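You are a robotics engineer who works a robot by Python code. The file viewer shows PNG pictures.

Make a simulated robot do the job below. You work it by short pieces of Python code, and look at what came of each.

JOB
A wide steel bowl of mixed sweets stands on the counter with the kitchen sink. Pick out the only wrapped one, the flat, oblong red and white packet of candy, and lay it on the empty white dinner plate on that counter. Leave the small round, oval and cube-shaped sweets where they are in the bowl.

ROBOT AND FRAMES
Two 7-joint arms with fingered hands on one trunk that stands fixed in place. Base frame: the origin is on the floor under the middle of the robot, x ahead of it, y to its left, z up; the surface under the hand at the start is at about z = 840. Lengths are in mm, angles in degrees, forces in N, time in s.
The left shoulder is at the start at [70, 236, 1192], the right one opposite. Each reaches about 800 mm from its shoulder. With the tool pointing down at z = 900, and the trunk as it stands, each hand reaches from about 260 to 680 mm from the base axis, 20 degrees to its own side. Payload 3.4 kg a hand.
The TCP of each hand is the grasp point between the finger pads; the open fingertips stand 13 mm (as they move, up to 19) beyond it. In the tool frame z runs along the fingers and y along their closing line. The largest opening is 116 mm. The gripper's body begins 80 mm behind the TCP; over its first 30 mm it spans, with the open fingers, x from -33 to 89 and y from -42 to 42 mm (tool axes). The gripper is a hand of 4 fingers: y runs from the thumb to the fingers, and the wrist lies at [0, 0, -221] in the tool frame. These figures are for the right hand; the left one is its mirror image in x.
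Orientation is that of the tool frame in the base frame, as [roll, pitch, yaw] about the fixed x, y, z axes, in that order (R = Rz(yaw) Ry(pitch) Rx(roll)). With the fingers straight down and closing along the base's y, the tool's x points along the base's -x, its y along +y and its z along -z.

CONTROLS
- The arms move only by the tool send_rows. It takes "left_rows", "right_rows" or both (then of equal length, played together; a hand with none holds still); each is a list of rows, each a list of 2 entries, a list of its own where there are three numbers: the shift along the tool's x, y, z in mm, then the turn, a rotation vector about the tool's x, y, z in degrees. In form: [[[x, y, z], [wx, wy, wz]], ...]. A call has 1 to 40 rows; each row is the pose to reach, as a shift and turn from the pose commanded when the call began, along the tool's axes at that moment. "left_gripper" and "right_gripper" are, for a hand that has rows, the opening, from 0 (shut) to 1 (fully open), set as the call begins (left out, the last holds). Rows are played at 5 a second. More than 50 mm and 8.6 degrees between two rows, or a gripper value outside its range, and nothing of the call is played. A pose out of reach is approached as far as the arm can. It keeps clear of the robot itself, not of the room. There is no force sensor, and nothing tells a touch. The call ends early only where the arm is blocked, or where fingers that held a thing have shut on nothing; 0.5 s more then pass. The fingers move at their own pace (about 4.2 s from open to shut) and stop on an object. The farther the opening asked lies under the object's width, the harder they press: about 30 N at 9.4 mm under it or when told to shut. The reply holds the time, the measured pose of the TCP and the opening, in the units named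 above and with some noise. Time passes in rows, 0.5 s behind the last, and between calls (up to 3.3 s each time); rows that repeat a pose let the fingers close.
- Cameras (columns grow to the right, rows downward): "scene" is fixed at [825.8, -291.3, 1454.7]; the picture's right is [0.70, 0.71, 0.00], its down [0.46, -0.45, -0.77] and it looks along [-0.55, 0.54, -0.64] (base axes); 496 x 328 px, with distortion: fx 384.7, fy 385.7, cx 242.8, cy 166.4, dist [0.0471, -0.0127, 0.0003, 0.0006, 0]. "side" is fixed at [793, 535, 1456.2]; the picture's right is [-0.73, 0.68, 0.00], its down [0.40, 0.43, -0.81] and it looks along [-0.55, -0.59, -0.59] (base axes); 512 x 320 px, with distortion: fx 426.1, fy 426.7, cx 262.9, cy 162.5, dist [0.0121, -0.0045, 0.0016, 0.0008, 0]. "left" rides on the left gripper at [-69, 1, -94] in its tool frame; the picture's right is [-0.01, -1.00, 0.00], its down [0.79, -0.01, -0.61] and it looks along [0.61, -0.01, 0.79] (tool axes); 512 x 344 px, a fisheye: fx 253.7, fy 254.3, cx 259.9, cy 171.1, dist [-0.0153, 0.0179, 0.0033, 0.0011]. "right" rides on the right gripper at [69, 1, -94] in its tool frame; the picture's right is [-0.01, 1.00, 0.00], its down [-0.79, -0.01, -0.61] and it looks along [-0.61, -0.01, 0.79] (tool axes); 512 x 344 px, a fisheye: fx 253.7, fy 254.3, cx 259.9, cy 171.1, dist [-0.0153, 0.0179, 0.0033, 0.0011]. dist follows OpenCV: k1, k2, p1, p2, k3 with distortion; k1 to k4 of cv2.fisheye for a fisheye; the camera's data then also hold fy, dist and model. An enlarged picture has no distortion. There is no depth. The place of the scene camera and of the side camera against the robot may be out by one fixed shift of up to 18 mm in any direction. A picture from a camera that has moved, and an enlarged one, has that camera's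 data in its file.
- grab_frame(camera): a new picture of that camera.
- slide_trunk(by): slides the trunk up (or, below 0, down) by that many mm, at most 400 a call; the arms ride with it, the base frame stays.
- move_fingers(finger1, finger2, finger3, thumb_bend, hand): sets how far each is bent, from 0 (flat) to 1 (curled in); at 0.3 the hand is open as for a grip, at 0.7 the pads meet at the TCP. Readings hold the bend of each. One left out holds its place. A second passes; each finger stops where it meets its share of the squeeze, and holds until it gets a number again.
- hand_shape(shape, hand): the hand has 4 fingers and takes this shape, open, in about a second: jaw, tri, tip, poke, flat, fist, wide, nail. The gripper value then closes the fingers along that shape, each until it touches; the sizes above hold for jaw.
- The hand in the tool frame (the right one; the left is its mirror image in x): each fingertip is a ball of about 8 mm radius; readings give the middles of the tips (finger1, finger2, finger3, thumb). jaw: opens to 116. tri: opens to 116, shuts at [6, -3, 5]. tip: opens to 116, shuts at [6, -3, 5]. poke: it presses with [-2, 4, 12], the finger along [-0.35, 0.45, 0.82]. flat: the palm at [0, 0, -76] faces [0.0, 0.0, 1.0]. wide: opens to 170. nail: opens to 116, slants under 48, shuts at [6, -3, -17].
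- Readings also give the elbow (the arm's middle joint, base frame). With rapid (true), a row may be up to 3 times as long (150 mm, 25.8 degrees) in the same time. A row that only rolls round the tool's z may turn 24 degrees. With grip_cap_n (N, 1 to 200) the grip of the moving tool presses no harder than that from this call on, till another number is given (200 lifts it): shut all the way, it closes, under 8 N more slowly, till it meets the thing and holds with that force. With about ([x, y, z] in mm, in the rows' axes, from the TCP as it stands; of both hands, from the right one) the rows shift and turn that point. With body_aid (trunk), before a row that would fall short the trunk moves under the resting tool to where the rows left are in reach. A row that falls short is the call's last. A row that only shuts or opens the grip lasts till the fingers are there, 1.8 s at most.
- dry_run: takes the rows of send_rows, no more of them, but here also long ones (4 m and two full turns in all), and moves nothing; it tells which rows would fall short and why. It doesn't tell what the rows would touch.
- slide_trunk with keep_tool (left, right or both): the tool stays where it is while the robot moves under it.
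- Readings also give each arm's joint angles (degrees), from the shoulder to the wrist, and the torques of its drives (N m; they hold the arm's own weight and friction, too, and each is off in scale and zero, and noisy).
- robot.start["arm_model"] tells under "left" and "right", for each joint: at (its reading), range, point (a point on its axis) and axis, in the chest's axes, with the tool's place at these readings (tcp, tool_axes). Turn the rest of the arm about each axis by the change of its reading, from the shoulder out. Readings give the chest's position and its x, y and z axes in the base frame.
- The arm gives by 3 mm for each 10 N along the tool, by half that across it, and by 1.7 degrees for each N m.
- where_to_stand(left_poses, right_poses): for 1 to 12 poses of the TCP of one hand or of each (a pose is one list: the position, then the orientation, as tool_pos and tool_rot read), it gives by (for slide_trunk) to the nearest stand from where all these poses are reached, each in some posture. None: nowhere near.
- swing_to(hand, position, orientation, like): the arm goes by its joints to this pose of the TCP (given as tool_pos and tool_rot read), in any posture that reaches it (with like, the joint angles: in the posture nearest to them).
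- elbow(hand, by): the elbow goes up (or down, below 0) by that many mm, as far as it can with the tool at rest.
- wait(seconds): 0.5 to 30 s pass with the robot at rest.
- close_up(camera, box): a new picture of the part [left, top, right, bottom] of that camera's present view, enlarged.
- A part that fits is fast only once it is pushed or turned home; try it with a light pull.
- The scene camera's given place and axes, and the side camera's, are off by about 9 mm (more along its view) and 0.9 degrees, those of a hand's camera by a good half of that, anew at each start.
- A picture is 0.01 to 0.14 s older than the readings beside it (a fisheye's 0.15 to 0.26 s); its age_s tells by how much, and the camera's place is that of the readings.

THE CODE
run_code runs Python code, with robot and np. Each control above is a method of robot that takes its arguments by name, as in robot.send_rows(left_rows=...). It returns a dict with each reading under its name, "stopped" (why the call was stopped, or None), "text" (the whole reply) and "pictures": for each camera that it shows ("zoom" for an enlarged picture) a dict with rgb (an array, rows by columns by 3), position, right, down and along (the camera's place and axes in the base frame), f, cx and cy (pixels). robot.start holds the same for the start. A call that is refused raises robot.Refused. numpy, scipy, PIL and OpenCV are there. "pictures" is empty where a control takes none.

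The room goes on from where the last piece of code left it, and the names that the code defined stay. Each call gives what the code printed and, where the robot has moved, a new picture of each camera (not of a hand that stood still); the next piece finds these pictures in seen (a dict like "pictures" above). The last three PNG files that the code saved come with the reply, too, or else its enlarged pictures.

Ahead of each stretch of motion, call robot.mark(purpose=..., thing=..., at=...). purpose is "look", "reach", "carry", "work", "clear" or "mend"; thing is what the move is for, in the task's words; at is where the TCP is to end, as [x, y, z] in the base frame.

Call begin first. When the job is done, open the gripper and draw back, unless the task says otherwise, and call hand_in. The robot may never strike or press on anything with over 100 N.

Request:
begin()

```text
The code runs in /workdir/runs/start0.
clock: 0.0
left_tool_pos: [462.0, 360.4, 1171.5]
left_tool_rot: [180.0, 0.0, 180.0]
left_width: 115.9
left_shape: jaw
left_bend: [0.3, 0.3, 0.3, 0.3]
left_fingertips: [[-18.1, 66.0, 5.5], [18.7, 65.4, 4.9], [18.8, -65.4, 4.6], [-18.3, -66.2, 4.4]]
left_joint angles: [-21.1, 132.1, 29.1, 88.1, -51.3, 92.3, -72.4]
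left_joint torques: [11.48, 4.1, 6.29, -4.05, 0.08, -0.02, -0.06]
left_elbow: [163.9, 428.3, 1365.9]
right_tool_pos: [483.6, -147.6, 1124.6]
right_tool_rot: [-180.0, -0.1, 180.0]
right_width: 115.9
right_shape: jaw
right_bend: [0.3, 0.3, 0.3, 0.3]
right_fingertips: [[19.0, 65.6, 4.9], [-19.0, 65.9, 5.2], [-18.7, -65.9, 5.2], [19.4, -66.3, 5.1]]
right_joint angles: [92.8, 33.7, -66.2, 90.7, -87.2, 115.2, 148.1]
right_joint torques: [12.95, 0.24, 6.87, -0.29, -0.15, -0.06, -0.13]
right_elbow: [310.2, -368.1, 1215.7]
trunk travel left (down, up): [-699.0, 241.0]
chest position: [3.0, 0.3, 1191.7]
chest axes: [[1.0, 0.0, -0.0028], [0.0, 1.0, -0.0006], [0.0028, 0.0006, 1.0]]
at 0 s; pictures: scene, right, left, side
```

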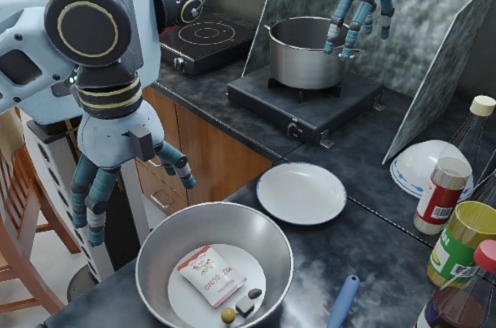

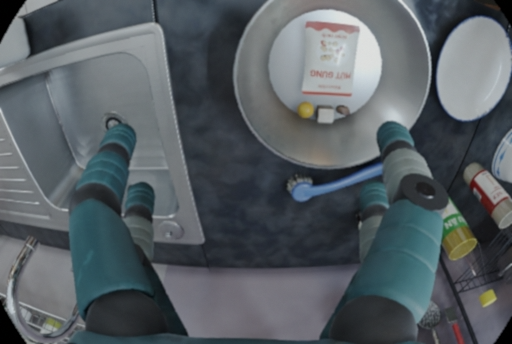

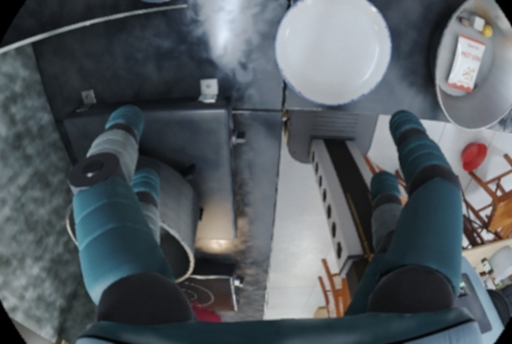

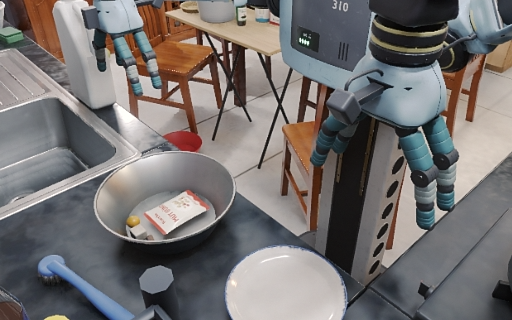

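```python
import json
from PIL import Image
print(robot.start.keys())
P=robot.start['pictures']
for k,v in P.items():
    print(k,{a:b for a,b in v.items() if a!='rgb'})
Z={}
Z['scene']=robot.close_up(camera='scene',box=[130,195,310,328])['pictures']['zoom']
Z['side']=robot.close_up(camera='side',box=[85,145,245,255])['pictures']['zoom']
Z['right']=robot.close_up(camera='right',box=[250,0,400,140])['pictures']['zoom']
for k,v in Z.items():
    print(k,v['rgb'].shape,{a:b for a,b in v.items() if a!='rgb'})
print(robot.start['arm_model'])
```

```text
dict_keys(['stopped', 'text', 'clock', 'left_tool_pos', 'left_tool_rot', 'left_width', 'left_shape', 'left_bend', 'left_fingertips', 'left_joint angles', 'left_joint torques', 'left_elbow', 'right_tool_pos', 'right_tool_rot', 'right_width', 'right_shape', 'right_bend', 'right_fingertips', 'right_joint angles', 'right_joint torques', 'right_elbow', 'trunk travel left (down, up)', 'chest position', 'chest axes', 'pictures', 'arm_model'])
scene {'position': array([ 825.8, -291.3, 1454.7]), 'right': array([0.702 , 0.7121, 0.    ]), 'down': array([ 0.4561, -0.4497, -0.768 ]), 'along': array([-0.5469,  0.5391, -0.6405]), 'f': 384.7, 'cx': 242.8, 'cy': 166.4, 'fy': 385.7, 'dist': array([ 0.0471, -0.0127,  0.0003,  0.0006,  0.    ]), 'model': 'radial', 'age_s': 0.091}
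right {'position': array([ 413.8, -146.2, 1219.1]), 'right': array([ 7.8e-03,  1.0e+00, -3.0e-04]), 'down': array([ 0.7952, -0.006 ,  0.6063]), 'along': array([ 0.6063, -0.005 , -0.7952]), 'f': 253.7, 'cx': 259.9, 'cy': 171.1, 'fy': 254.3, 'dist': array([-0.0153,  0.0179,  0.0033,  0.0011]), 'model': 'fisheye', 'age_s': 0.216}
left {'position': array([ 531.5,  360.4, 1265.8]), 'right': array([ 8.3e-03, -1.0e+00,  5.0e-04]), 'down': array([-0.795 , -0.0062,  0.6066]), 'along': array([-0.6066, -0.0054, -0.795 ]), 'f': 253.7, 'cx': 259.9, 'cy': 171.1, 'fy': 254.3, 'dist': array([-0.0153,  0.0179,  0.0033,  0.0011]), 'model': 'fisheye', 'age_s': 0.2}
side {'position': array([ 793. ,  535. , 1456.2]), 'right': array([-0.7328,  0.6804,  0.    ]), 'down': array([ 0.4015,  0.4325, -0.8073]), 'along': array([-0.5493, -0.5916, -0.5901]), 'f': 426.1, 'cx': 262.9, 'cy': 162.5, 'fy': 426.7, 'dist': array([ 0.0121, -0.0045,  0.0016,  0.0008,  0.    ]), 'model': 'radial', 'age_s': 0.048}
scene (324, 496, 3) {'position': array([ 825.8, -291.3, 1454.7]), 'right': array([0.702 , 0.7121, 0.    ]), 'down': array([ 0.4561, -0.4497, -0.768 ]), 'along': array([-0.5469,  0.5391, -0.6405]), 'f': 949.0, 'cx': 303.8, 'cy': -70.2, 'age_s': 0.091}
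side (320, 512, 3) {'position': array([ 793. ,  535. , 1456.2]), 'right': array([-0.7328,  0.6804,  0.    ]), 'down': array([ 0.4015,  0.4325, -0.8073]), 'along': array([-0.5493, -0.5916, -0.5901]), 'f': 1242.1, 'cx': 541.0, 'cy': 51.2, 'age_s': 0.048}
right (512, 512, 3) {'position': array([ 413.8, -146.2, 1219.1]), 'right': array([ 7.8e-03,  1.0e+00, -3.0e-04]), 'down': array([ 0.7952, -0.006 ,  0.6063]), 'along': array([ 0.6063, -0.005 , -0.7952]), 'f': 641.2, 'cx': 29.6, 'cy': 588.9, 'age_s': 0.216}
{'left': {'at': [-21.08, 132.14, 29.11, 88.09, -51.32, 92.34, -72.41], 'range': [[-66.0, 170.0], [-23.0, 147.0], [-147.0, 147.0], [2.0, 144.0], [-164.0, 164.0], [-115.0, 115.0], [-172.0, 172.0]], 'point': [[66.7, 168.4, 0.4], [66.7, 235.3, 0.4], [86.3, 296.2, 51.9], [159.3, 428.7, 172.6], [257.8, 421.0, 195.0], [454.3, 358.8, 204.4], [454.6, 358.8, 149.4]], 'axis': [[0.0, -1.0, -0.0006], [0.934, 0.0002, -0.3571], [-0.2396, -0.7412, -0.6271], [0.223, 0.5866, -0.7785], [-0.9524, 0.3014, -0.0456], [0.3016, 0.9534, 0.0021], [-0.0051, -0.0006, 1.0]], 'slides': [False, False, False, False, False, False, False], 'tcp': [455.5, 358.9, -17.0], 'tool_axes': [[-1.0, -0.0006, -0.0051], [-0.0006, 1.0, 0.0006], [0.0051, 0.0006, -1.0]]}, 'right': {'at': [92.79, 33.68, -66.2, 90.71, -87.2, 115.24, 148.12], 'range': [[-66.0, 170.0], [-23.0, 147.0], [-147.0, 147.0], [2.0, 144.0], [-164.0, 164.0], [-115.0, 115.0], [-172.0, 172.0]], 'point': [[66.7, -169.9, 0.2], [66.7, -236.8, 0.1], [134.9, -282.3, 3.6], [307.9, -366.7, 24.0], [378.1, -307.7, 67.1], [476.3, -149.2, 155.6], [476.5, -149.2, 100.6]], 'axis': [[0.0, -1.0, -0.0006], [0.0514, 0.0006, -0.9987], [0.8311, -0.5546, 0.0424], [-0.2705, -0.3364, 0.9021], [0.4757, 0.7679, 0.429], [-0.8492, 0.528, -0.0035], [0.0045, 0.0006, -1.0]], 'slides':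 [False, False, False, False, False, False, False], 'tcp': [477.3, -149.1, -65.8], 'tool_axes': [[-1.0, -0.0002, -0.0045], [-0.0002, 1.0, 0.0006], [0.0045, 0.0006, -1.0]]}}
at 0 s; pictures: 002_zoom.png, 003_zoom.png, 004_zoom.png
```

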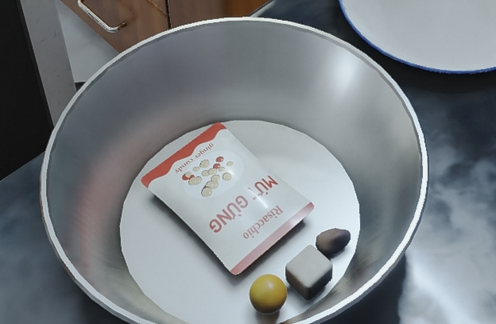

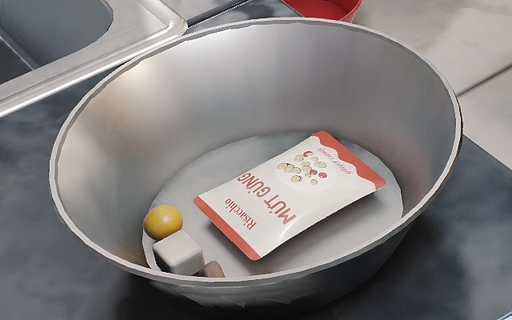

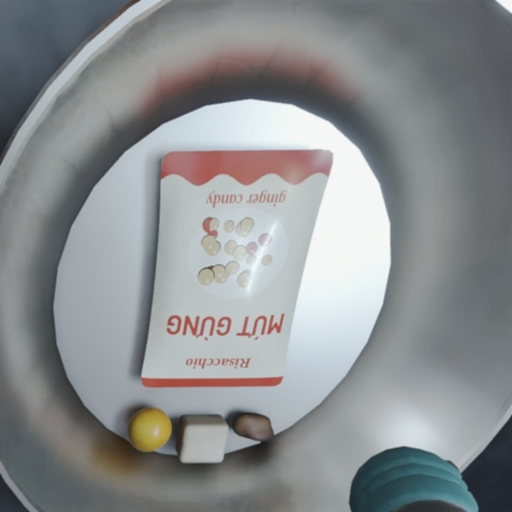

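```python
import cv2
def ray(c,u,v):
    f=c['f'];fy=c.get('fy',f)
    K=np.array([[f,0,c['cx']],[0,fy,c['cy']],[0,0,1.]])
    p=np.array([[[u,v]]],float)
    if c.get('model')=='fisheye':
        q=cv2.fisheye.undistortPoints(p,K,np.array(c['dist'],float))[0,0]
    elif 'dist' in c:
        q=cv2.undistortPoints(p,K,np.array(c['dist'],float))[0,0]
    else:
        q=np.array([(u-c['cx'])/f,(v-c['cy'])/fy])
    d=q[0]*np.array(c['right'])+q[1]*np.array(c['down'])+np.array(c['along'])
    return np.array(c['position'],float),d/np.linalg.norm(d)
def proj(c,X):
    X=np.atleast_2d(np.array(X,float))-np.array(c['position'])
    Xc=np.stack([X@np.array(c['right']),X@np.array(c['down']),X@np.array(c['along'])],1)
    f=c['f'];fy=c.get('fy',f)
    K=np.array([[f,0,c['cx']],[0,fy,c['cy']],[0,0,1.]])
    if c.get('model')=='fisheye':
        return cv2.fisheye.projectPoints(Xc[None],np.zeros(3),np.zeros(3),K,np.array(c['dist'],float))[0].reshape(-1,2)
    return cv2.projectPoints(Xc,np.zeros(3),np.zeros(3),K,np.array(c.get('dist',np.zeros(5)),float))[0].reshape(-1,2)
def tri(rs):
    A=np.zeros((3,3));b=np.zeros(3)
    for o,d in rs:
        M=np.eye(3)-np.outer(d,d);A+=M;b+=M@o
    X=np.linalg.solve(A,b)
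    return X,[round(float(np.linalg.norm(np.cross(X-o,d))),1) for o,d in rs]
def onz(c,u,v,z):
    o,d=ray(c,u,v);return o+d*(z-o[2])/d[2]
np.set_printoptions(precision=1,suppress=True)
Z2={}
Z2['scene']=robot.close_up(camera='scene',box=[165,235,275,328])['pictures']['zoom']
Z2['side']=robot.close_up(camera='side',box=[120,180,220,245])['pictures']['zoom']
Z2['left']=robot.close_up(camera='left',box=[430,0,512,110])['pictures']['zoom']
for k,v in Z2.items():
    Image.fromarray(v['rgb']).resize((v['rgb'].shape[1]*2,v['rgb'].shape[0]*2),Image.LANCZOS).save(f'z2_{k}.png')
    print(k,v['rgb'].shape,{a:b for a,b in v.items() if a!='rgb'})
```

```text
scene (324, 496, 3) {'position': array([ 825.8, -291.3, 1454.7]), 'right': array([0.7, 0.7, 0. ]), 'down': array([ 0.5, -0.4, -0.8]), 'along': array([-0.5,  0.5, -0.6]), 'f': 1360.8, 'cx': 328.2, 'cy': -241.4, 'age_s': 0.091}
side (320, 512, 3) {'position': array([ 793. ,  535. , 1456.2]), 'right': array([-0.7,  0.7,  0. ]), 'down': array([ 0.4,  0.4, -0.8]), 'along': array([-0.5, -0.6, -0.6]), 'f': 2101.7, 'cx': 713.7, 'cy': -86.0, 'age_s': 0.048}
left (512, 512, 3) {'position': array([ 531.5,  360.4, 1265.8]), 'right': array([ 0., -1.,  0.]), 'down': array([-0.8, -0. ,  0.6]), 'along': array([-0.6, -0. , -0.8]), 'f': 276.4, 'cx': -80.9, 'cy': 592.5, 'age_s': 0.2}
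at 0 s; pictures: z2_scene.png, z2_side.png, z2_left.png
```

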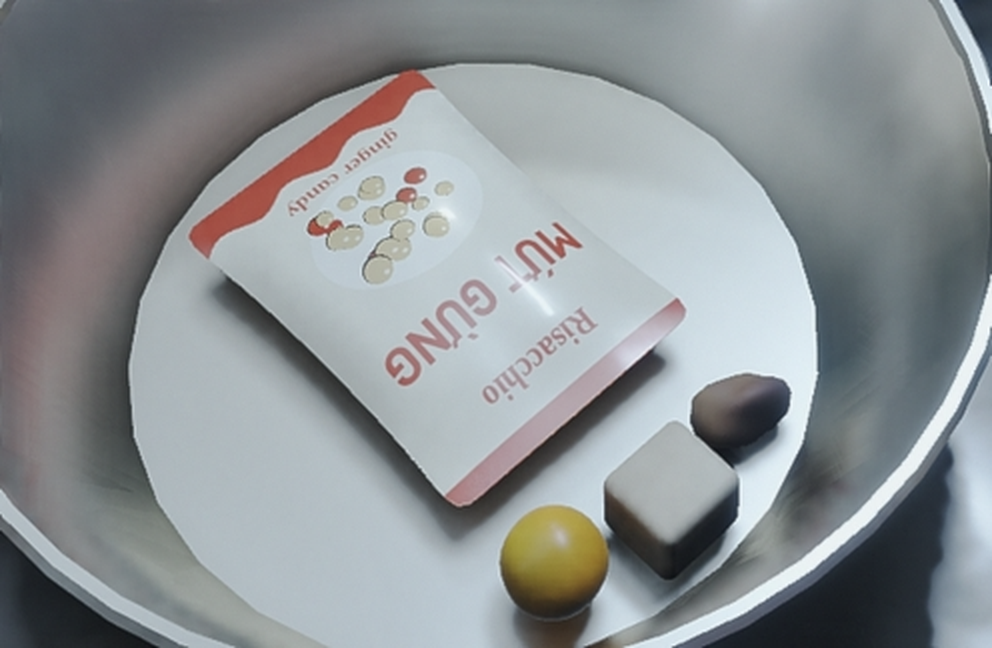

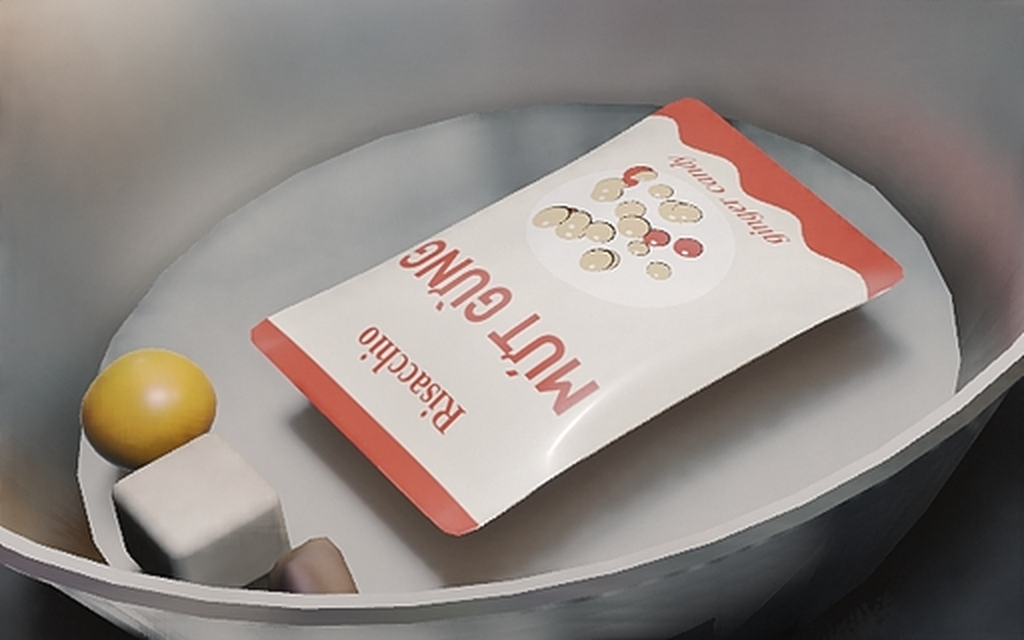

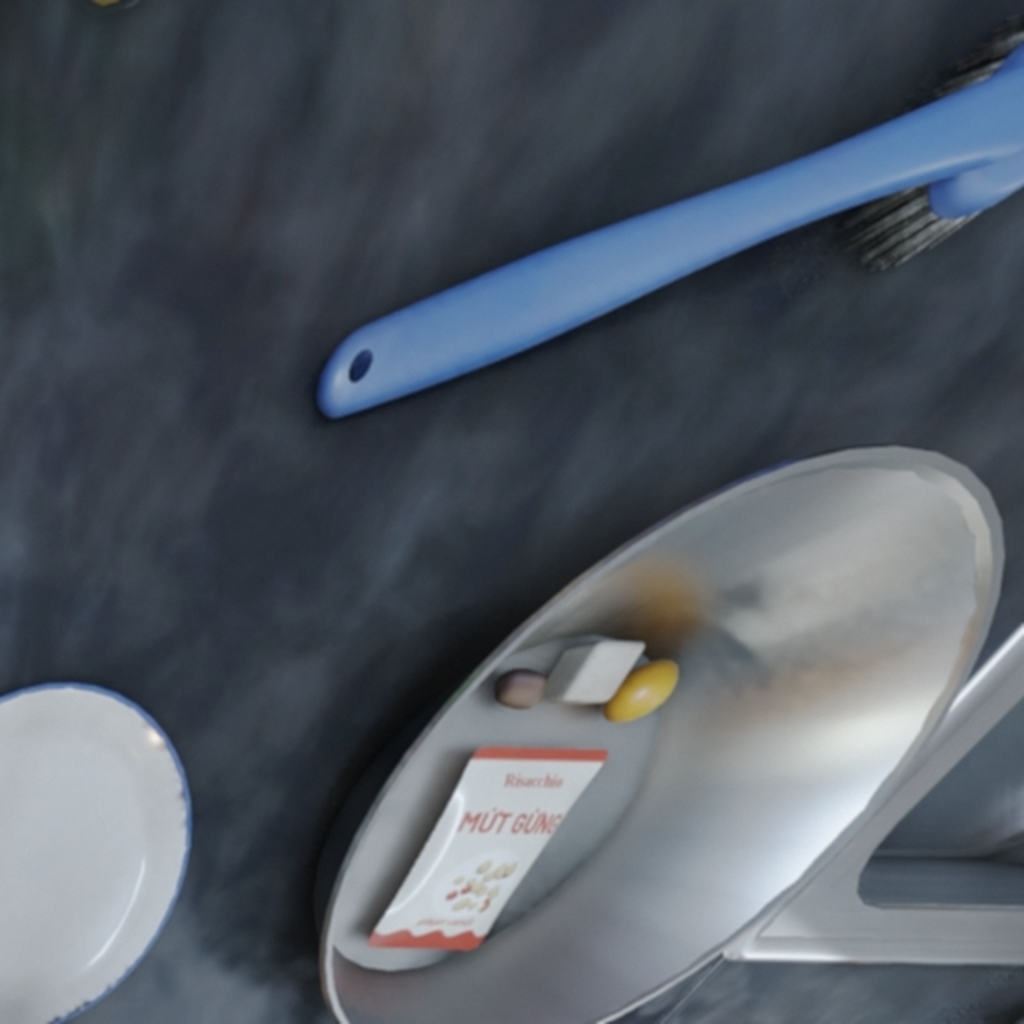

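```python
obs={'A':dict(right=(161,152),scene=(187,237),side=(690,95),left=(478,950)),
'B':dict(right=(334,150),scene=(415,67),side=(908,273),left=(367,946)),
'C':dict(right=(282,386),scene=(690,308),side=(457,538),left=(477,747)),
'D':dict(right=(141,387),scene=(458,510),side=(246,335),left=(609,751)),
'ball':dict(right=(150,429),scene=(554,561),side=(149,408),left=(642,690)),
'red1':dict(right=(265,240),scene=(415,176),side=(688,247),left=(452,895)),
'cubetop':dict(right=(204,442),scene=(671,482),side=(196,494),left=(606,671)),
}
cams=dict(right=Z['right'],scene=Z2['scene'],side=Z2['side'],left=Z2['left'])
def R_(k,uv):
    if k=='right': return ray(cams[k],*uv)
    return ray(cams[k],(uv[0]+.5)/2-.5,(uv[1]+.5)/2-.5)
pts={}
for n,o in obs.items():
    X,e=tri([R_(k,uv) for k,uv in o.items()]);pts[n]=X
    print(n,X,e,'| hands',tri([R_(k,o[k]) for k in('right','left')]),'| fixed',tri([R_(k,o[k]) for k in('scene','side')]))
for a,b in('AB','BC','CD','DA'): print(a,b,np.linalg.norm(pts[a]-pts[b]))
Z3={}
Z3['scene']=robot.close_up(camera='scene',box=[240,150,370,235])['pictures']['zoom']
Z3['side']=robot.close_up(camera='side',box=[210,230,360,320])['pictures']['zoom']
Z3['left']=robot.close_up(camera='left',box=[265,0,405,120])['pictures']['zoom']
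```

```text
A [434.8 -85.1 865.4] [2.1, 7.6, 7.2, 3.8] | hands (array([432.8, -85.6, 860.9]), [0.6, 0.6]) | fixed (array([439.9, -84.7, 871.5]), [6.1, 6.1])
B [435.3  -6.9 865.7] [2.5, 6.7, 7.2, 3.5] | hands (array([433.7,  -6.2, 861.2]), [0.5, 0.5]) | fixed (array([439.5,  -7.5, 871.3]), [5.9, 5.9])
C [543.3  -6.6 865.6] [1.4, 5.1, 6.2, 3.6] | hands (array([542.6,  -5.1, 862.5]), [0.5, 0.5]) | fixed (array([546.1,  -8.2, 870.3]), [4.5, 4.5])
D [543.2 -84.9 864.7] [0.9, 5.4, 6.5, 4.3] | hands (array([542.2, -84. , 861.2]), [1.3, 1.3]) | fixed (array([546.6, -85.7, 870.4]), [4.5, 4.5])
ball [568.7 -78.  866.1] [2.1, 5.8, 6.3, 3.4] | hands (array([567.3, -76.9, 863.3]), [0.4, 0.4]) | fixed (array([572.2, -78.9, 871.7]), [4.7, 4.7])
red1 [469.3 -34.4 875.7] [1.6, 6.0, 7.1, 3.9] | hands (array([468.1, -33.3, 871.6]), [0.2, 0.2]) | fixed (array([473. , -35.4, 881.1]), [5.5, 5.5])
cubetop [575.3 -46.5 870.6] [2.4, 5.9, 5.8, 2.8] | hands (array([573.8, -45.4, 868.4]), [0.0, 0.0]) | fixed (array([578.7, -47.4, 875.7]), [4.5, 4.5])
A B 78.23868328765118
B C 107.97556324716483
C D 78.27901842471093
D A 108.33196023872217
at 0 s; pictures: 008_zoom.png, 009_zoom.png, 010_zoom.png
```

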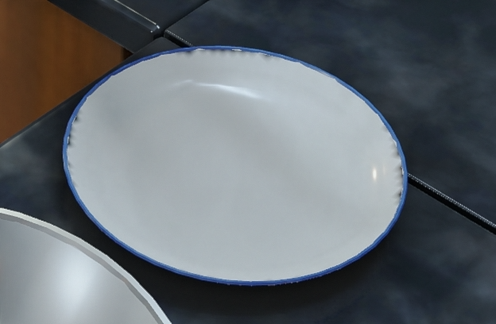

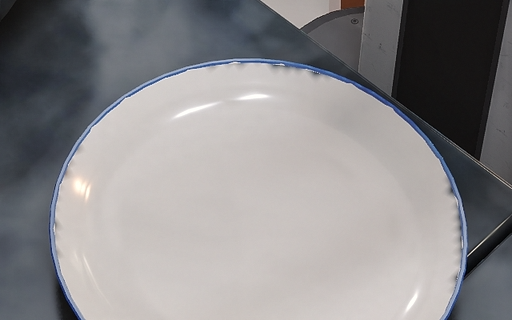

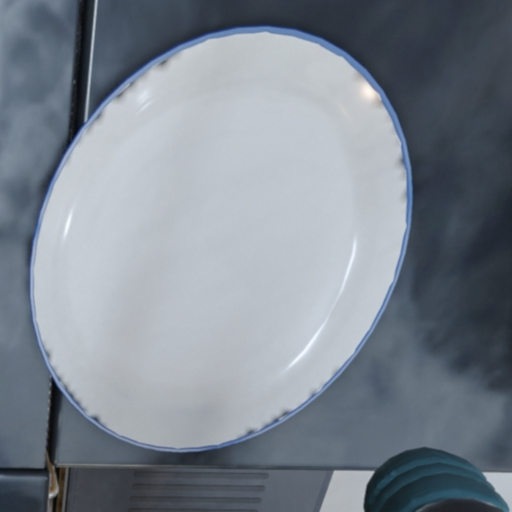

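```python
Z4={}
Z4['bowl']=robot.close_up(camera='right',box=[228,0,440,175])['pictures']['zoom']
Z4['plate']=robot.close_up(camera='right',box=[430,10,512,125])['pictures']['zoom']
Z4['pk']=robot.close_up(camera='right',box=[290,15,370,125])['pictures']['zoom']
for k,v in Z4.items():
    Image.fromarray(v['rgb']).resize((v['rgb'].shape[1]*2,v['rgb'].shape[0]*2),Image.LANCZOS).save(f'z4_{k}.png')
    print(k,v['rgb'].shape,{a:b for a,b in v.items() if a!='rgb'})
```

```text
bowl (512, 512, 3) {'position': array([ 413.8, -146.2, 1219.1]), 'right': array([ 0.,  1., -0.]), 'down': array([ 0.8, -0. ,  0.6]), 'along': array([ 0.6, -0. , -0.8]), 'f': 421.0, 'cx': 63.2, 'cy': 464.5, 'age_s': 0.216}
plate (512, 512, 3) {'position': array([ 413.8, -146.2, 1219.1]), 'right': array([ 0.,  1., -0.]), 'down': array([ 0.8, -0. ,  0.6]), 'along': array([ 0.6, -0. , -0.8]), 'f': 265.8, 'cx': -58.2, 'cy': 569.8, 'age_s': 0.216}
pk (512, 512, 3) {'position': array([ 413.8, -146.2, 1219.1]), 'right': array([ 0.,  1., -0.]), 'down': array([ 0.8, -0. ,  0.6]), 'along': array([ 0.6, -0. , -0.8]), 'f': 880.4, 'cx': -35.5, 'cy': 674.1, 'age_s': 0.216}
at 0 s; pictures: z4_bowl.png, z4_plate.png, z4_pk.png
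```

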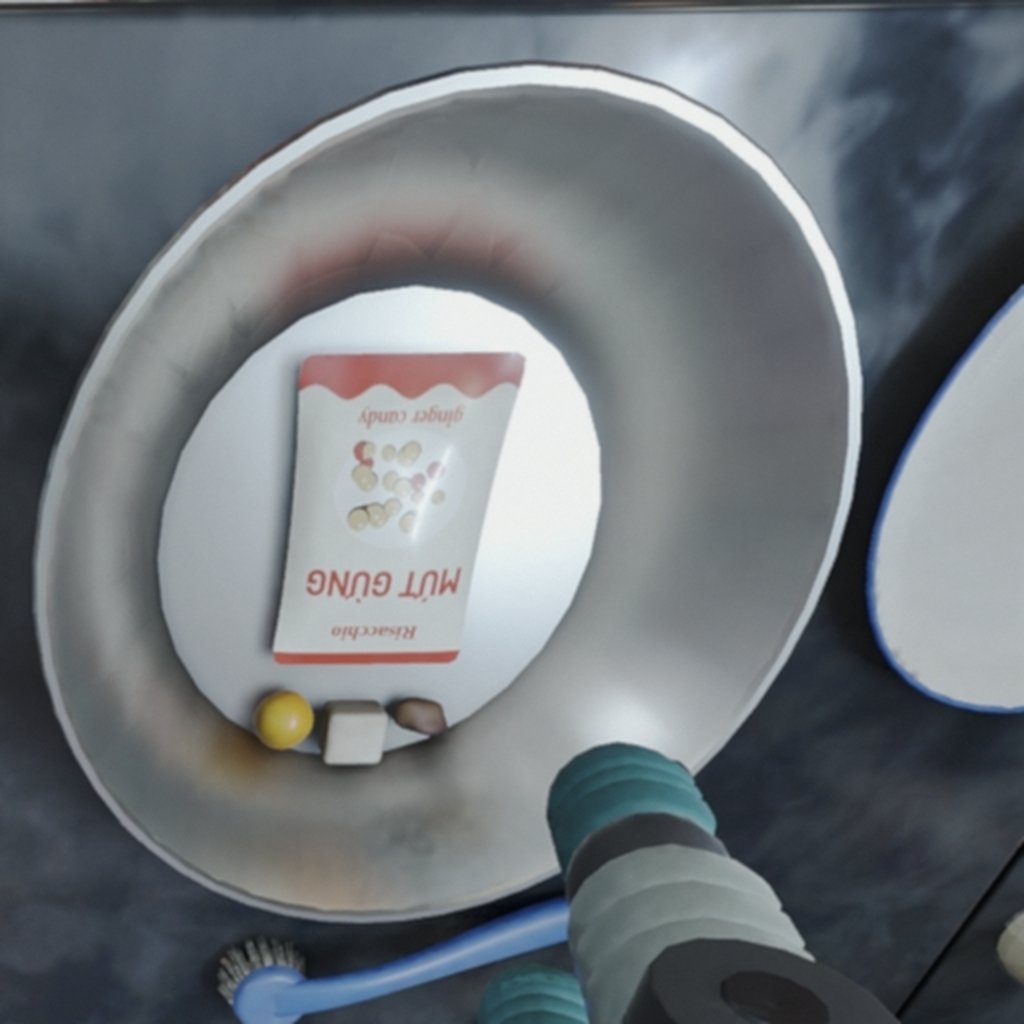

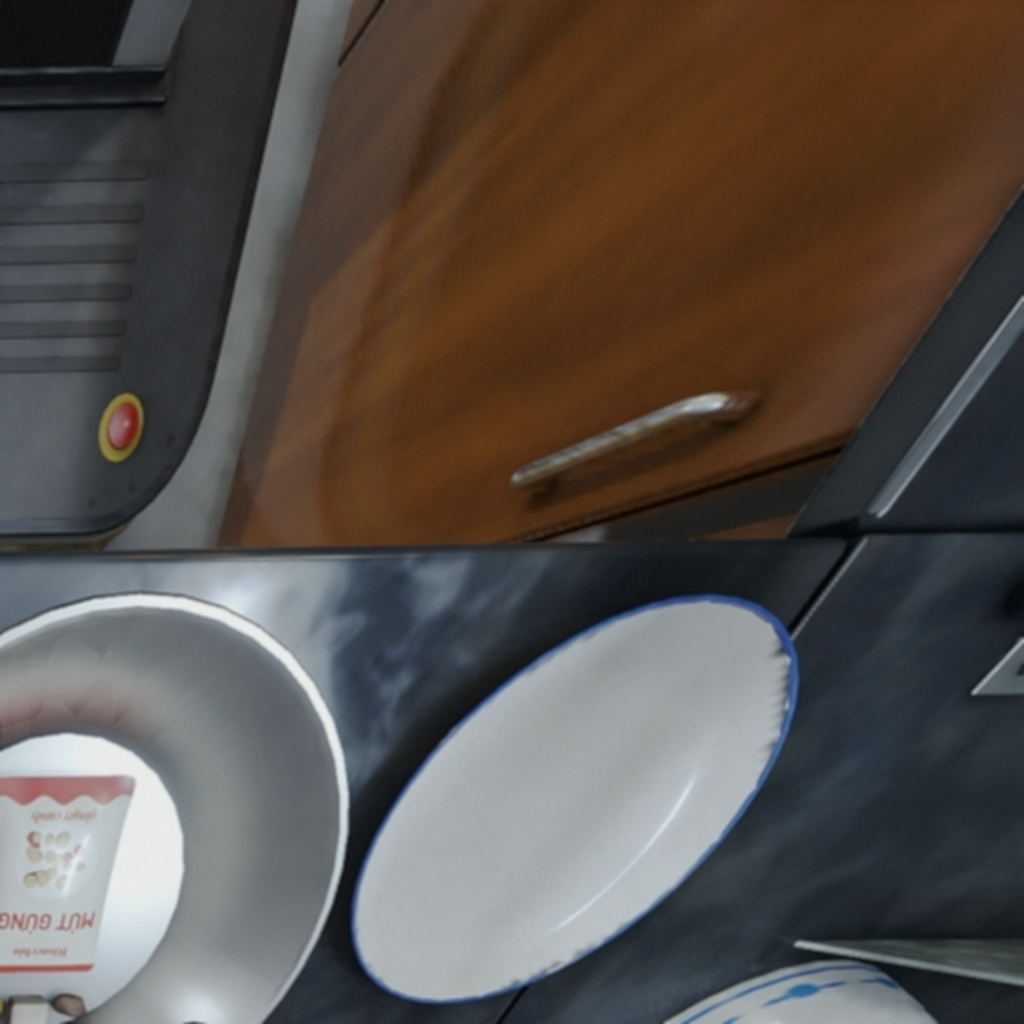

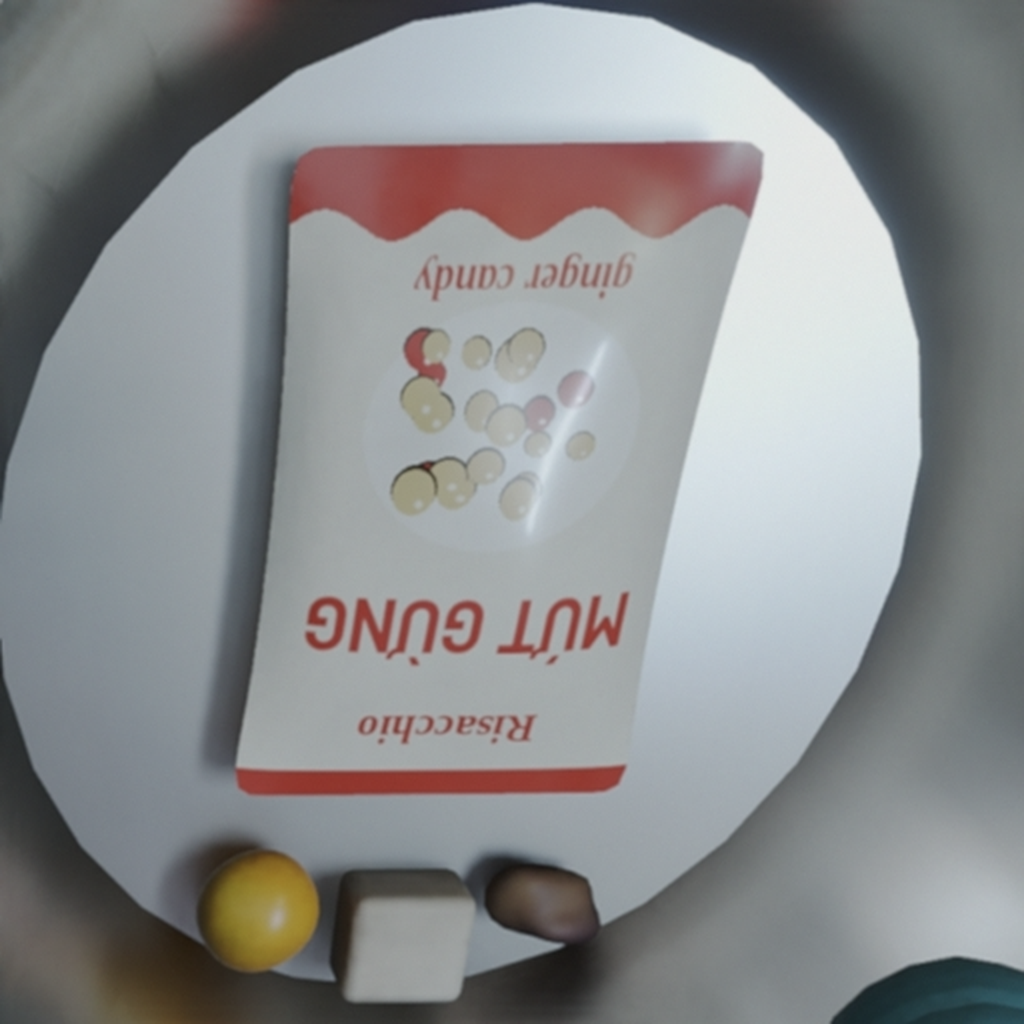

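```python
from scipy.optimize import least_squares
from scipy.spatial.transform import Rotation as Rot
h=lambda L:[((u+.5)/2-.5,(v+.5)/2-.5) for u,v in L]
circ={
'rim':[('right',Z4['bowl'],h([(530,62),(720,116),(840,280),(862,410),(815,610),(380,922),(180,875),(45,660),(40,500),(100,345),(260,165),(400,88)])),
       ('scene',Z['scene'],[(41,185),(60,113),(150,38),(250,17),(350,45),(415,120),(428,180),(405,255),(340,310),(60,255),(110,305)]),
       ('side',Z['side'],[(50,170),(90,90),(190,33),(290,17),(400,42),(463,130),(420,220),(300,276),(220,287),(100,252)]),
       ('left',Z2['left'],h([(895,446),(1003,550),(960,710),(800,880),(320,950),(400,770),(600,560),(750,477)]))],
'floor':[('right',Z4['bowl'],h([(420,286),(520,315),(585,405),(602,490),(565,625),(470,715),(195,685),(158,560),(185,435),(250,352),(330,303)])),
       ('scene',Z2['scene'],h([(130,370),(160,255),(255,140),(480,63),(600,80),(730,160),(800,260),(818,360),(780,510),(200,560)])),
       ('side',Z2['side'],h([(78,460),(160,272),(300,168),(460,115),(570,103),(850,170),(935,265),(960,360)]))],
'plate':[('right',Z4['plate'],h([(710,596),(798,680),(740,820),(600,950),(450,1003),(352,920),(420,775),(560,648)])),
       ('scene',Z3['scene'],[(63,155),(100,80),(215,46),(330,74),(408,180),(370,250),(265,286),(130,251)]),
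       ('side',Z3['side'],[(50,225),(100,118),(245,59),(380,98),(467,240),(450,308),(70,302)]),
       ('left',Z3['left'],[(265,27),(380,88),(412,200),(360,350),(180,452),(70,398),(30,270),(80,130),(170,51)])]}
names=['right','left','scene','side']
PR={n:[(k,R_(k,uv)) for k,uv in o.items()] for n,o in obs.items()}
CR={n:[(k,ray(c,*uv)) for k,c,L in v for uv in L] for n,v in circ.items()}
def adj(x,k,r):
    i=names.index(k);return r[0]+x[6*i:6*i+3],Rot.from_rotvec(np.radians(x[6*i+3:6*i+6])).apply(r[1])
FIX=[]
def res(x):
    out=[]
    for i,k in enumerate(names):
        s=(3,.3) if i<2 else (8,.55)
        out+=list(x[6*i:6*i+3]/s[0])+list(x[6*i+3:6*i+6]/s[1])
    j=24
    for n,L in PR.items():
        X=x[j:j+3];j+=3
        for k,r in L:
            o,d=adj(x,k,r);out+=list(np.cross(X-o,d)/.8)
    for n,L in CR.items():
        c=x[j:j+4];j+=4
        for k,r in L:
            o,d=adj(x,k,r);p=o+d*(c[2]-o[2])/d[2];out.append((np.linalg.norm(p[:2]-c[:2])-c[3])/1.)
    for k,r,X,s in FIX:
        o,d=adj(x,k,r);out+=list(np.cross(X-o,d)/s)
    return np.array(out)
x0=np.r_[np.zeros(24),np.concatenate([pts[n] for n in PR]),[505,-45,930,140],[505,-45,850,88],[490,230,865,100]]
def solve():
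    s=least_squares(res,x0);x=s.x
    print('cost',s.cost,len(s.fun));print(x[:24].reshape(4,6))
    j=24
    for n in PR: print(n,x[j:j+3]);j+=3
    for n in CR: print(n,x[j:j+4]);j+=4
    return x
xs=solve()
Z5={}
Z5['scene']=robot.close_up(camera='scene',box=[60,135,220,255])['pictures']['zoom']
Z5['side']=robot.close_up(camera='side',box=[75,25,195,105])['pictures']['zoom']
Z5['sideL']=robot.close_up(camera='side',box=[295,110,475,240])['pictures']['zoom']
def tipsw(r,hand):
    Rm=Rot.from_euler('xyz',r[hand+'_tool_rot'],degrees=True)
    return Rm.apply(np.array(r[hand+'_fingertips']))+np.array(r[hand+'_tool_pos'])
for k,v in Z5.items():
    im=cv2.resize(v['rgb'],None,fx=2,fy=2,interpolation=cv2.INTER_CUBIC)
    for hand in('left','right'):
        T=tipsw(robot.start,hand)
        for p,t in zip(proj(v,T),T):
            cv2.circle(im,(int(p[0]*2),int(p[1]*2)),int(2*8*v['f']/((t-v['position'])@v['along'])),(255,0,0),1)
    Image.fromarray(im).save(f'z5_{k}.png')
```

```text
cost 72.7473450763367 210
[[  0.4   2.   -3.3  -0.3   0.1  -0.1]
 [  0.7   0.    2.2   0.    0.5   0.3]
 [ -9.3  -1.5   9.   -0.1  -0.6   0.2]
 [  1.5 -13.2  -1.    1.1   0.1  -0.2]]
A [432.9 -85.8 862.3]
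B [433.3  -7.7 863.1]
C [541.3  -6.7 863. ]
D [541.2 -84.9 861.5]
ball [566.7 -77.8 862.9]
red1 [467.3 -34.9 873. ]
cubetop [573.4 -46.3 867.7]
rim [502.2 -45.9 923.1 131.3]
floor [502.3 -46.2 849.   88.5]
plate [465.5 236.7 866.1  99.3]
at 0 s; pictures: z5_scene.png, z5_side.png, z5_sideL.png
```

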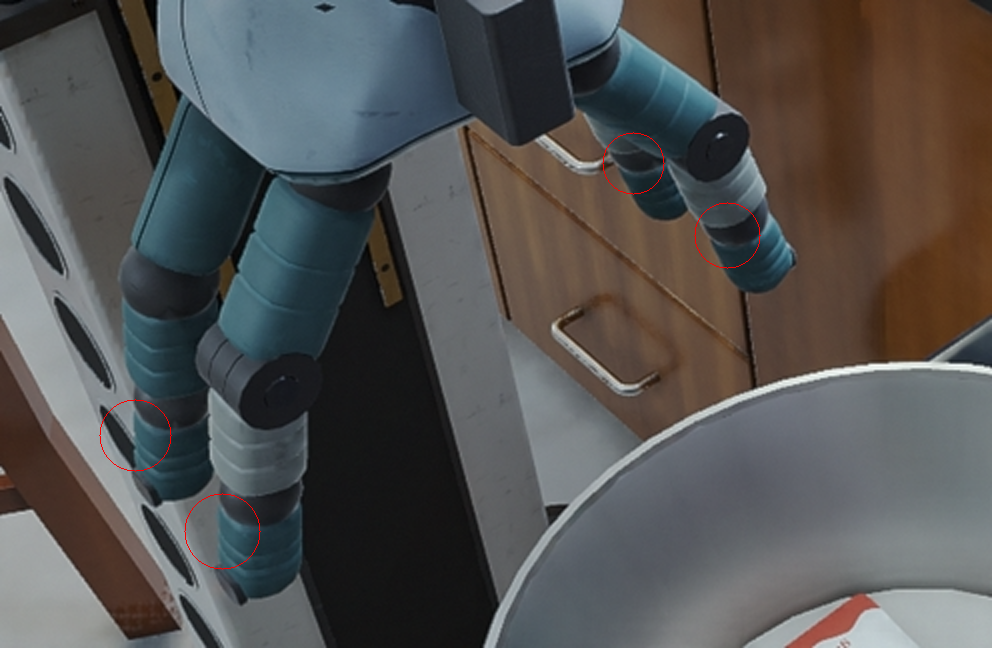

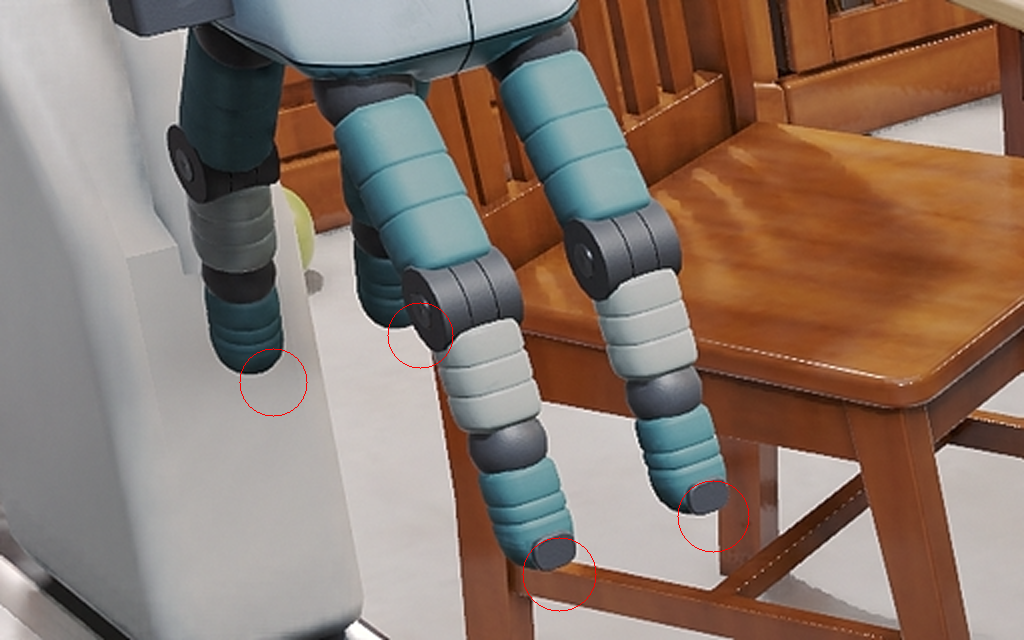

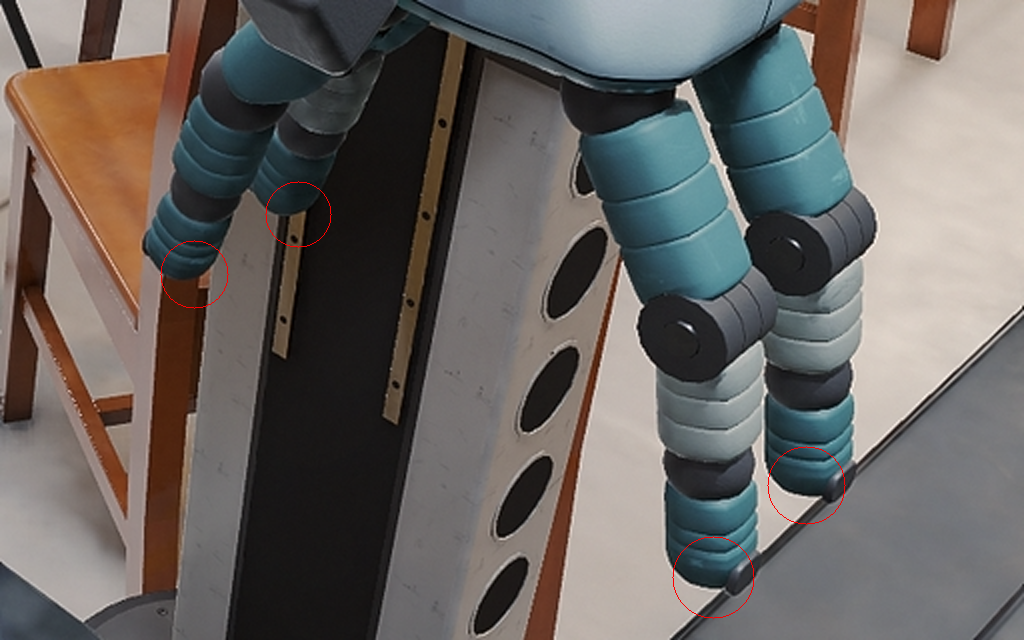

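```python
TR=tipsw(robot.start,'right');TL=tipsw(robot.start,'left')
FIX=[]
def addfix(k,c,T,L):
    pr=proj(c,T)*2
    for pred,act in L:
        i=np.argmin(np.linalg.norm(pr-np.array(pred),axis=1))
        FIX.append((k,ray(c,*h([act])[0]),T[i],1.5))
addfix('scene',Z5['scene'],TR,[((135,435),(173,465)),((222,531),(260,561)),((632,163),(661,190)),((727,235),(759,261))])
addfix('side',Z5['side'],TR,[((273,382),(247,340)),((420,335),(391,295)),((559,574),(536,533)),((713,516),(690,479))])
addfix('side',Z5['sideL'],TL,[((194,274),(183,246)),((298,214),(285,184)),((713,577),(711,545)),((806,485),(809,455))])
xs=solve()
def Rof(rpy): return Rot.from_euler('xyz',rpy,degrees=True)
def rows_for(p0,R0,poses):
    return [[R0.inv().apply(np.array(p)-p0).tolist(),np.degrees((R0.inv()*R).as_rotvec()).tolist()] for p,R in poses]
p0=np.array(robot.start['right_tool_pos']);R0=Rof(robot.start['right_tool_rot'])
Rg=Rof([180,0,180])
for yaw in (0,20,40):
    Rp=Rof([180,0,180+yaw])
    r=robot.dry_run(right_rows=rows_for(p0,R0,[([488,-46,980],Rg),([488,-46,865],Rg),([488,-46,980],Rg),([466,237,980],Rp),([466,237,862],Rp),([466,237,1020],Rp)]))
    print(yaw,r['text'])
```

```text
cost 84.72102236921417 246
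[[-2.6  3.5 -2.8 -0.3  0.1 -0.3]
 [ 0.3  5.6  2.8  0.   0.5  0.1]
 [-8.5 -2.4 10.9 -0.2 -0.5  0. ]
 [ 1.6 -2.8 -2.2  0.7 -0.1 -0.4]]
A [429.9 -84.1 859.3]
B [430.6  -5.3 859.8]
C [539.5  -4.8 859.7]
D [539.2 -83.7 858.5]
ball [565.  -76.6 859.9]
red1 [464.8 -32.9 870. ]
cubetop [571.8 -44.9 864.7]
rim [499.9 -44.1 920.5 132.6]
floor [500.2 -44.7 846.2  89.2]
plate [464.1 241.4 862.5 100.2]
0 right hand would fall short: row 4, 5, 6 (row 4: joint 2 at its end (1 is at the shoulder); short by 77.0 mm and 0.0 degrees; no clear posture reaches the last pose from here; it does with the tool turned by [30.0, 0.0, 0.0] degrees about the base axes; with body_aid the robot looks for a place from which the rows are in reach)
right fingertips at the last pose, as now bent (base frame): [[446.0, 302.0, 1015.0], [484.0, 302.0, 1015.0], [484.0, 170.0, 1015.0], [446.0, 170.0, 1015.0]]
20 right hand would fall short: row 4, 5, 6 (row 4: joint 2 at its end (1 is at the shoulder); short by 77.0 mm and 5.0 degrees; no clear posture reaches the last pose from here; it does with the tool turned by [27.0, -13.0, 0.0] degrees about the base axes; with body_aid the robot looks for a place from which the rows are in reach)
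right fingertips at the last pose, as now bent (base frame): [[424.0, 292.0, 1014.0], [460.0, 305.0, 1015.0], [505.0, 181.0, 1015.0], [470.0, 168.0, 1015.0]]
40 right hand would fall short: row 4, 5, 6 (row 4: joint 2 at its end (1 is at the shoulder); short by 77.0 mm and 11.0 degrees; no clear posture reaches the last pose from here; it does with the tool turned by [30.0, -3.0, 0.0] degrees about the base axes; with body_aid the robot looks for a place from which the rows are in reach)
right fingertips at the last pose, as now bent (base frame): [[408.0, 274.0, 1014.0], [437.0, 299.0, 1015.0], [522.0, 198.0, 1015.0], [493.0, 173.0, 1015.0]]
at 0 s; pictures: scene, side
```

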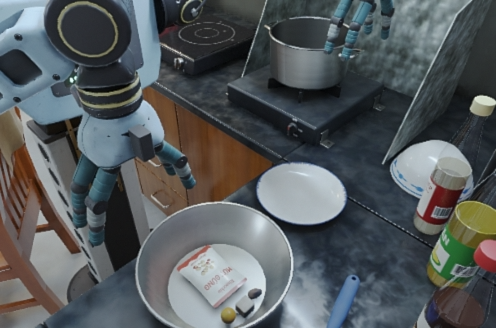

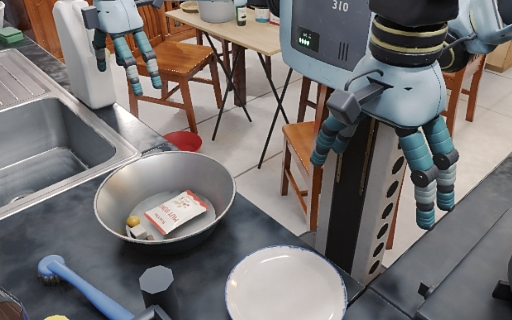

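```python
pl=np.array(robot.start['left_tool_pos']);Rl=Rof(robot.start['left_tool_rot'])
for yaw in (0,20):
    Rp=Rof([180,0,180+yaw])
    L=[([475,150,1090],Rg),([486,-45,980],Rg),([486,-45,860],Rg),([486,-45,970],Rg),([465,240,970],Rp),([465,240,858],Rp),([465,240,1020],Rp)]
    Rr=[([470,-290,1130],R0)]*len(L)
    r=robot.dry_run(left_rows=rows_for(pl,Rl,L),right_rows=rows_for(p0,R0,Rr))
    print(yaw,r['text'])
print(robot.where_to_stand(left_poses=[[486,-45,860,180,0,180],[486,-45,970,180,0,180],[465,240,858,180,0,180]])['text'])
print({k:v for k,v in r.items() if k not in('pictures','text')})
```

```text
0 left hand would fall short: row 2, 3, 4, 5 (row 2: joint 1, 2 at its end (1 is at the shoulder); short by 183.0 mm and 0.0 degrees; another posture of the arm reaches the last pose; with body_aid the robot looks for a place from which the rows are in reach)
left fingertips at the last pose, as now bent (base frame): [[483.0, 305.0, 1016.0], [445.0, 305.0, 1016.0], [445.0, 173.0, 1016.0], [483.0, 173.0, 1016.0]]
right fingertips at the last pose, as now bent (base frame): [[450.0, -225.0, 1125.0], [488.0, -225.0, 1125.0], [488.0, -357.0, 1125.0], [450.0, -357.0, 1125.0]]
20 left hand would fall short: row 2, 3, 4, 5 (row 2: joint 1, 2 at its end (1 is at the shoulder); short by 183.0 mm and 0.0 degrees; another posture of the arm reaches the last pose; with body_aid the robot looks for a place from which the rows are in reach)
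left fingertips at the last pose, as now bent (base frame): [[459.0, 308.0, 1016.0], [423.0, 295.0, 1016.0], [469.0, 171.0, 1016.0], [504.0, 184.0, 1016.0]]
right fingertips at the last pose, as now bent (base frame): [[450.0, -225.0, 1125.0], [488.0, -225.0, 1125.0], [488.0, -357.0, 1125.0], [450.0, -357.0, 1125.0]]
by: 0.0
{'stopped': None, 'left hand would fall short': 'row 2, 3, 4, 5 (row 2: joint 1, 2 at its end (1 is at the shoulder); short by 183.0 mm and 0.0 degrees; another posture of the arm reaches the last pose; with body_aid the robot looks for a place from which the rows are in reach)', 'left fingertips at the last pose, as now bent (base frame)': [[459.0, 308.0, 1016.0], [423.0, 295.0, 1016.0], [469.0, 171.0, 1016.0], [504.0, 184.0, 1016.0]], 'right fingertips at the last pose, as now bent (base frame)': [[450.0, -225.0, 1125.0], [488.0, -225.0, 1125.0], [488.0, -357.0, 1125.0], [450.0, -357.0, 1125.0]]}
at 0 s; pictures: scene, side
```

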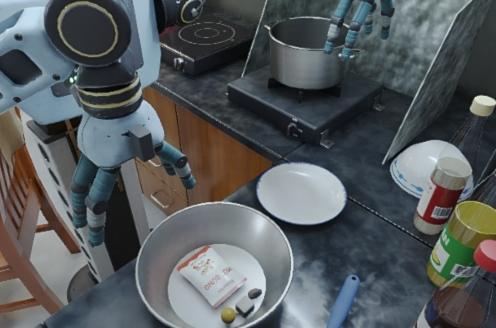

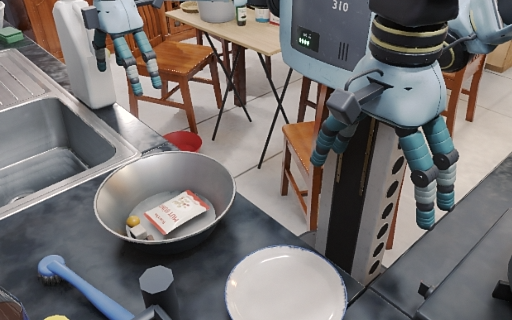

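```python
AM=robot.start['arm_model']
CP=np.array(robot.start['chest position']);CA=np.array(robot.start['chest axes']).T
def fk(hand,q):
    m=AM[hand];Rm=np.eye(3);t=np.zeros(3);J=[]
    for i in range(7):
        p=np.array(m['point'][i]);a=np.array(m['axis'][i]);a=a/np.linalg.norm(a)
        J.append(CA@(Rm@p+t)+CP)
        Ri=Rot.from_rotvec(a*np.radians(q[i]-m['at'][i])).as_matrix()
        t=t+Rm@(p-Ri@p);Rm=Rm@Ri
    return CA@(Rm@np.array(m['tcp'])+t)+CP,CA@Rm@np.array(m['tool_axes']).T,np.array(J)
def ik(hand,p,R,q0,w=.02):
    rg=np.array(AM[hand]['range'])
    def f(q):
        pp,RR,_=fk(hand,q)
        return np.r_[pp-p,np.degrees(Rot.from_matrix(RR@R.as_matrix().T).as_rotvec())*4,w*(q-q0)]
    s=least_squares(f,np.clip(q0,rg[:,0]+1.1,rg[:,1]-1.1),bounds=(rg[:,0]+1,rg[:,1]-1))
    return s.x,np.linalg.norm(s.fun[:6])
q0=np.array(robot.start['left_joint angles'])
print(fk('left',q0))
rng=np.random.default_rng(0)
rg=np.array(AM['left']['range'])
for name,p in (('grasp',[486,-45,860]),('above',[486,-45,970]),('plate',[465,240,858])):
  for yaw in (180,):
    sol=[]
    for i in range(25):
        q,e=ik('left',np.array(p,float),Rof([180,0,yaw]),rng.uniform(rg[:,0],rg[:,1]))
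        if e<1: sol.append(q)
    sol.sort(key=lambda q:q[2])
    print(name,yaw)
    for q in sol: print('  ',q,fk('left',q)[2][3])
```

```text
(array([ 458.5,  359.2, 1172.9]), array([[-1., -0.,  0.],
       [-0.,  1., -0.],
       [-0., -0., -1.]]), array([[  69.7,  168.7, 1191.8],
       [  69.7,  235.6, 1191.8],
       [  89.4,  296.6, 1243.1],
       [ 162.8,  429.2, 1363.4],
       [ 261.4,  421.6, 1385.5],
       [ 457.9,  359.4, 1394.3],
       [ 458.1,  359.4, 1339.3]]))
grasp 180
   [ 109.9  -16.9 -146.    66.6  -35.2   50.4  -38.1] [ 319.5  140.6 1256.8]
   [  91.9   -1.6 -114.8   66.7  102.2  -68.1  155.5] [ 342.7  201.7 1188.7]
   [  91.3   -1.4 -113.9   66.7  -78.7   68.7  -24.4] [ 342.8  202.8 1186.4]
   [  90.2   -0.9 -112.2   66.7  -80.6   69.8  -24.2] [ 342.9  204.8 1181.8]
   [  65.1    0.8  -75.2   66.7 -118.5   92.3  -28. ] [ 321.1  211.5 1082.8]
   [  42.5  -14.1  -38.3   66.6 -163.   107.8  -47. ] [ 262.7  151.6 1014.7]
   [  37.3  -22.   -26.7   66.6    0.3 -109.1  124.2] [ 240.8  121.1 1009.4]
   [  37.3  -22.   -26.6   66.6    0.3 -109.1  124.1] [ 240.8  121.1 1009.4]
above 180
   [ 118.4   -6.8 -130.1   71.6  135.2  -64.6  147.1] [ 315.2  181.3 1303.4]
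   [ 101.2    2.3 -105.2   71.6  105.5  -79.8  156.4] [ 340.4  218.9 1237.4]
   [ 100.8    2.4 -104.8   71.6  -75.    80.1  -23.5] [ 340.7  219.3 1236. ]
   [ 100.7    2.4 -104.6   71.6  -75.2   80.2  -23.5] [ 340.8  219.5 1235.6]
   [ 96.8   3.3 -99.2  71.6  99.3 -83.8 157.3] [ 343.1  222.8 1219.5]
   [ 91.9   3.8 -92.7  71.6  92.6 -88.2 157.7] [ 344.4  224.9 1199.6]
   [ 90.6   3.8 -90.8  71.6  90.8 -89.4 157.8] [ 344.6  225.  1194.1]
   [ 85.7   3.6 -84.2  71.6 -95.9  93.9 -22.4] [ 343.9  224.2 1173.9]
   [  76.4    1.6  -71.4   71.6   70.9 -102.3  155.7] [ 338.3  215.8 1135.9]
   [  63.2   -5.5  -52.4   71.6   48.2 -114.   148.5] [ 318.6  186.7 1085.4]
   [  63.2   -5.5  -52.4   71.6   48.2 -114.   148.5] [ 318.6  186.7 1085.5]
   [  63.2   -5.5  -52.4   71.6 -131.8  114.   -31.5] [ 318.6  186.8 1085.4]
plate 180
   [ 116.2   38.3 -146.   101.3  -72.9   49.6  -43.6] [ 281.8  392.5 1269.5]
   [ 102.1   48.8 -125.5  101.3  -86.8   62.7  -40.8] [ 266.5  426.1 1216.9]
   [  99.9   49.8 -122.5  101.3   91.7  -64.4  139.3] [ 264.5  428.9 1210. ]
   [  43.1   47.3  -50.3  101.3 -119.    96.9  -48.6] [ 221.   421.4 1056.7]
   [  25.    26.6  -20.5  101.3   35.4 -114.   115.6] [199.3 349.1 977.4]
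   [  25.    26.6  -20.5  101.3   35.4 -114.   115.6] [199.3 349.1 977.4]
   [  25.    26.6  -20.5  101.3   35.4 -114.   115.6] [199.2 349.1 977.3]
   [-60.6 146.   28.5 101.3 112.7 -45.4 134.3] [ 286.3  377.3 1284.8]
   [-60.6 146.   28.5 101.3 112.7 -45.4 134.3] [ 286.3  377.3 1284.7]
at 0 s; pictures: none, as the robot has not moved
```

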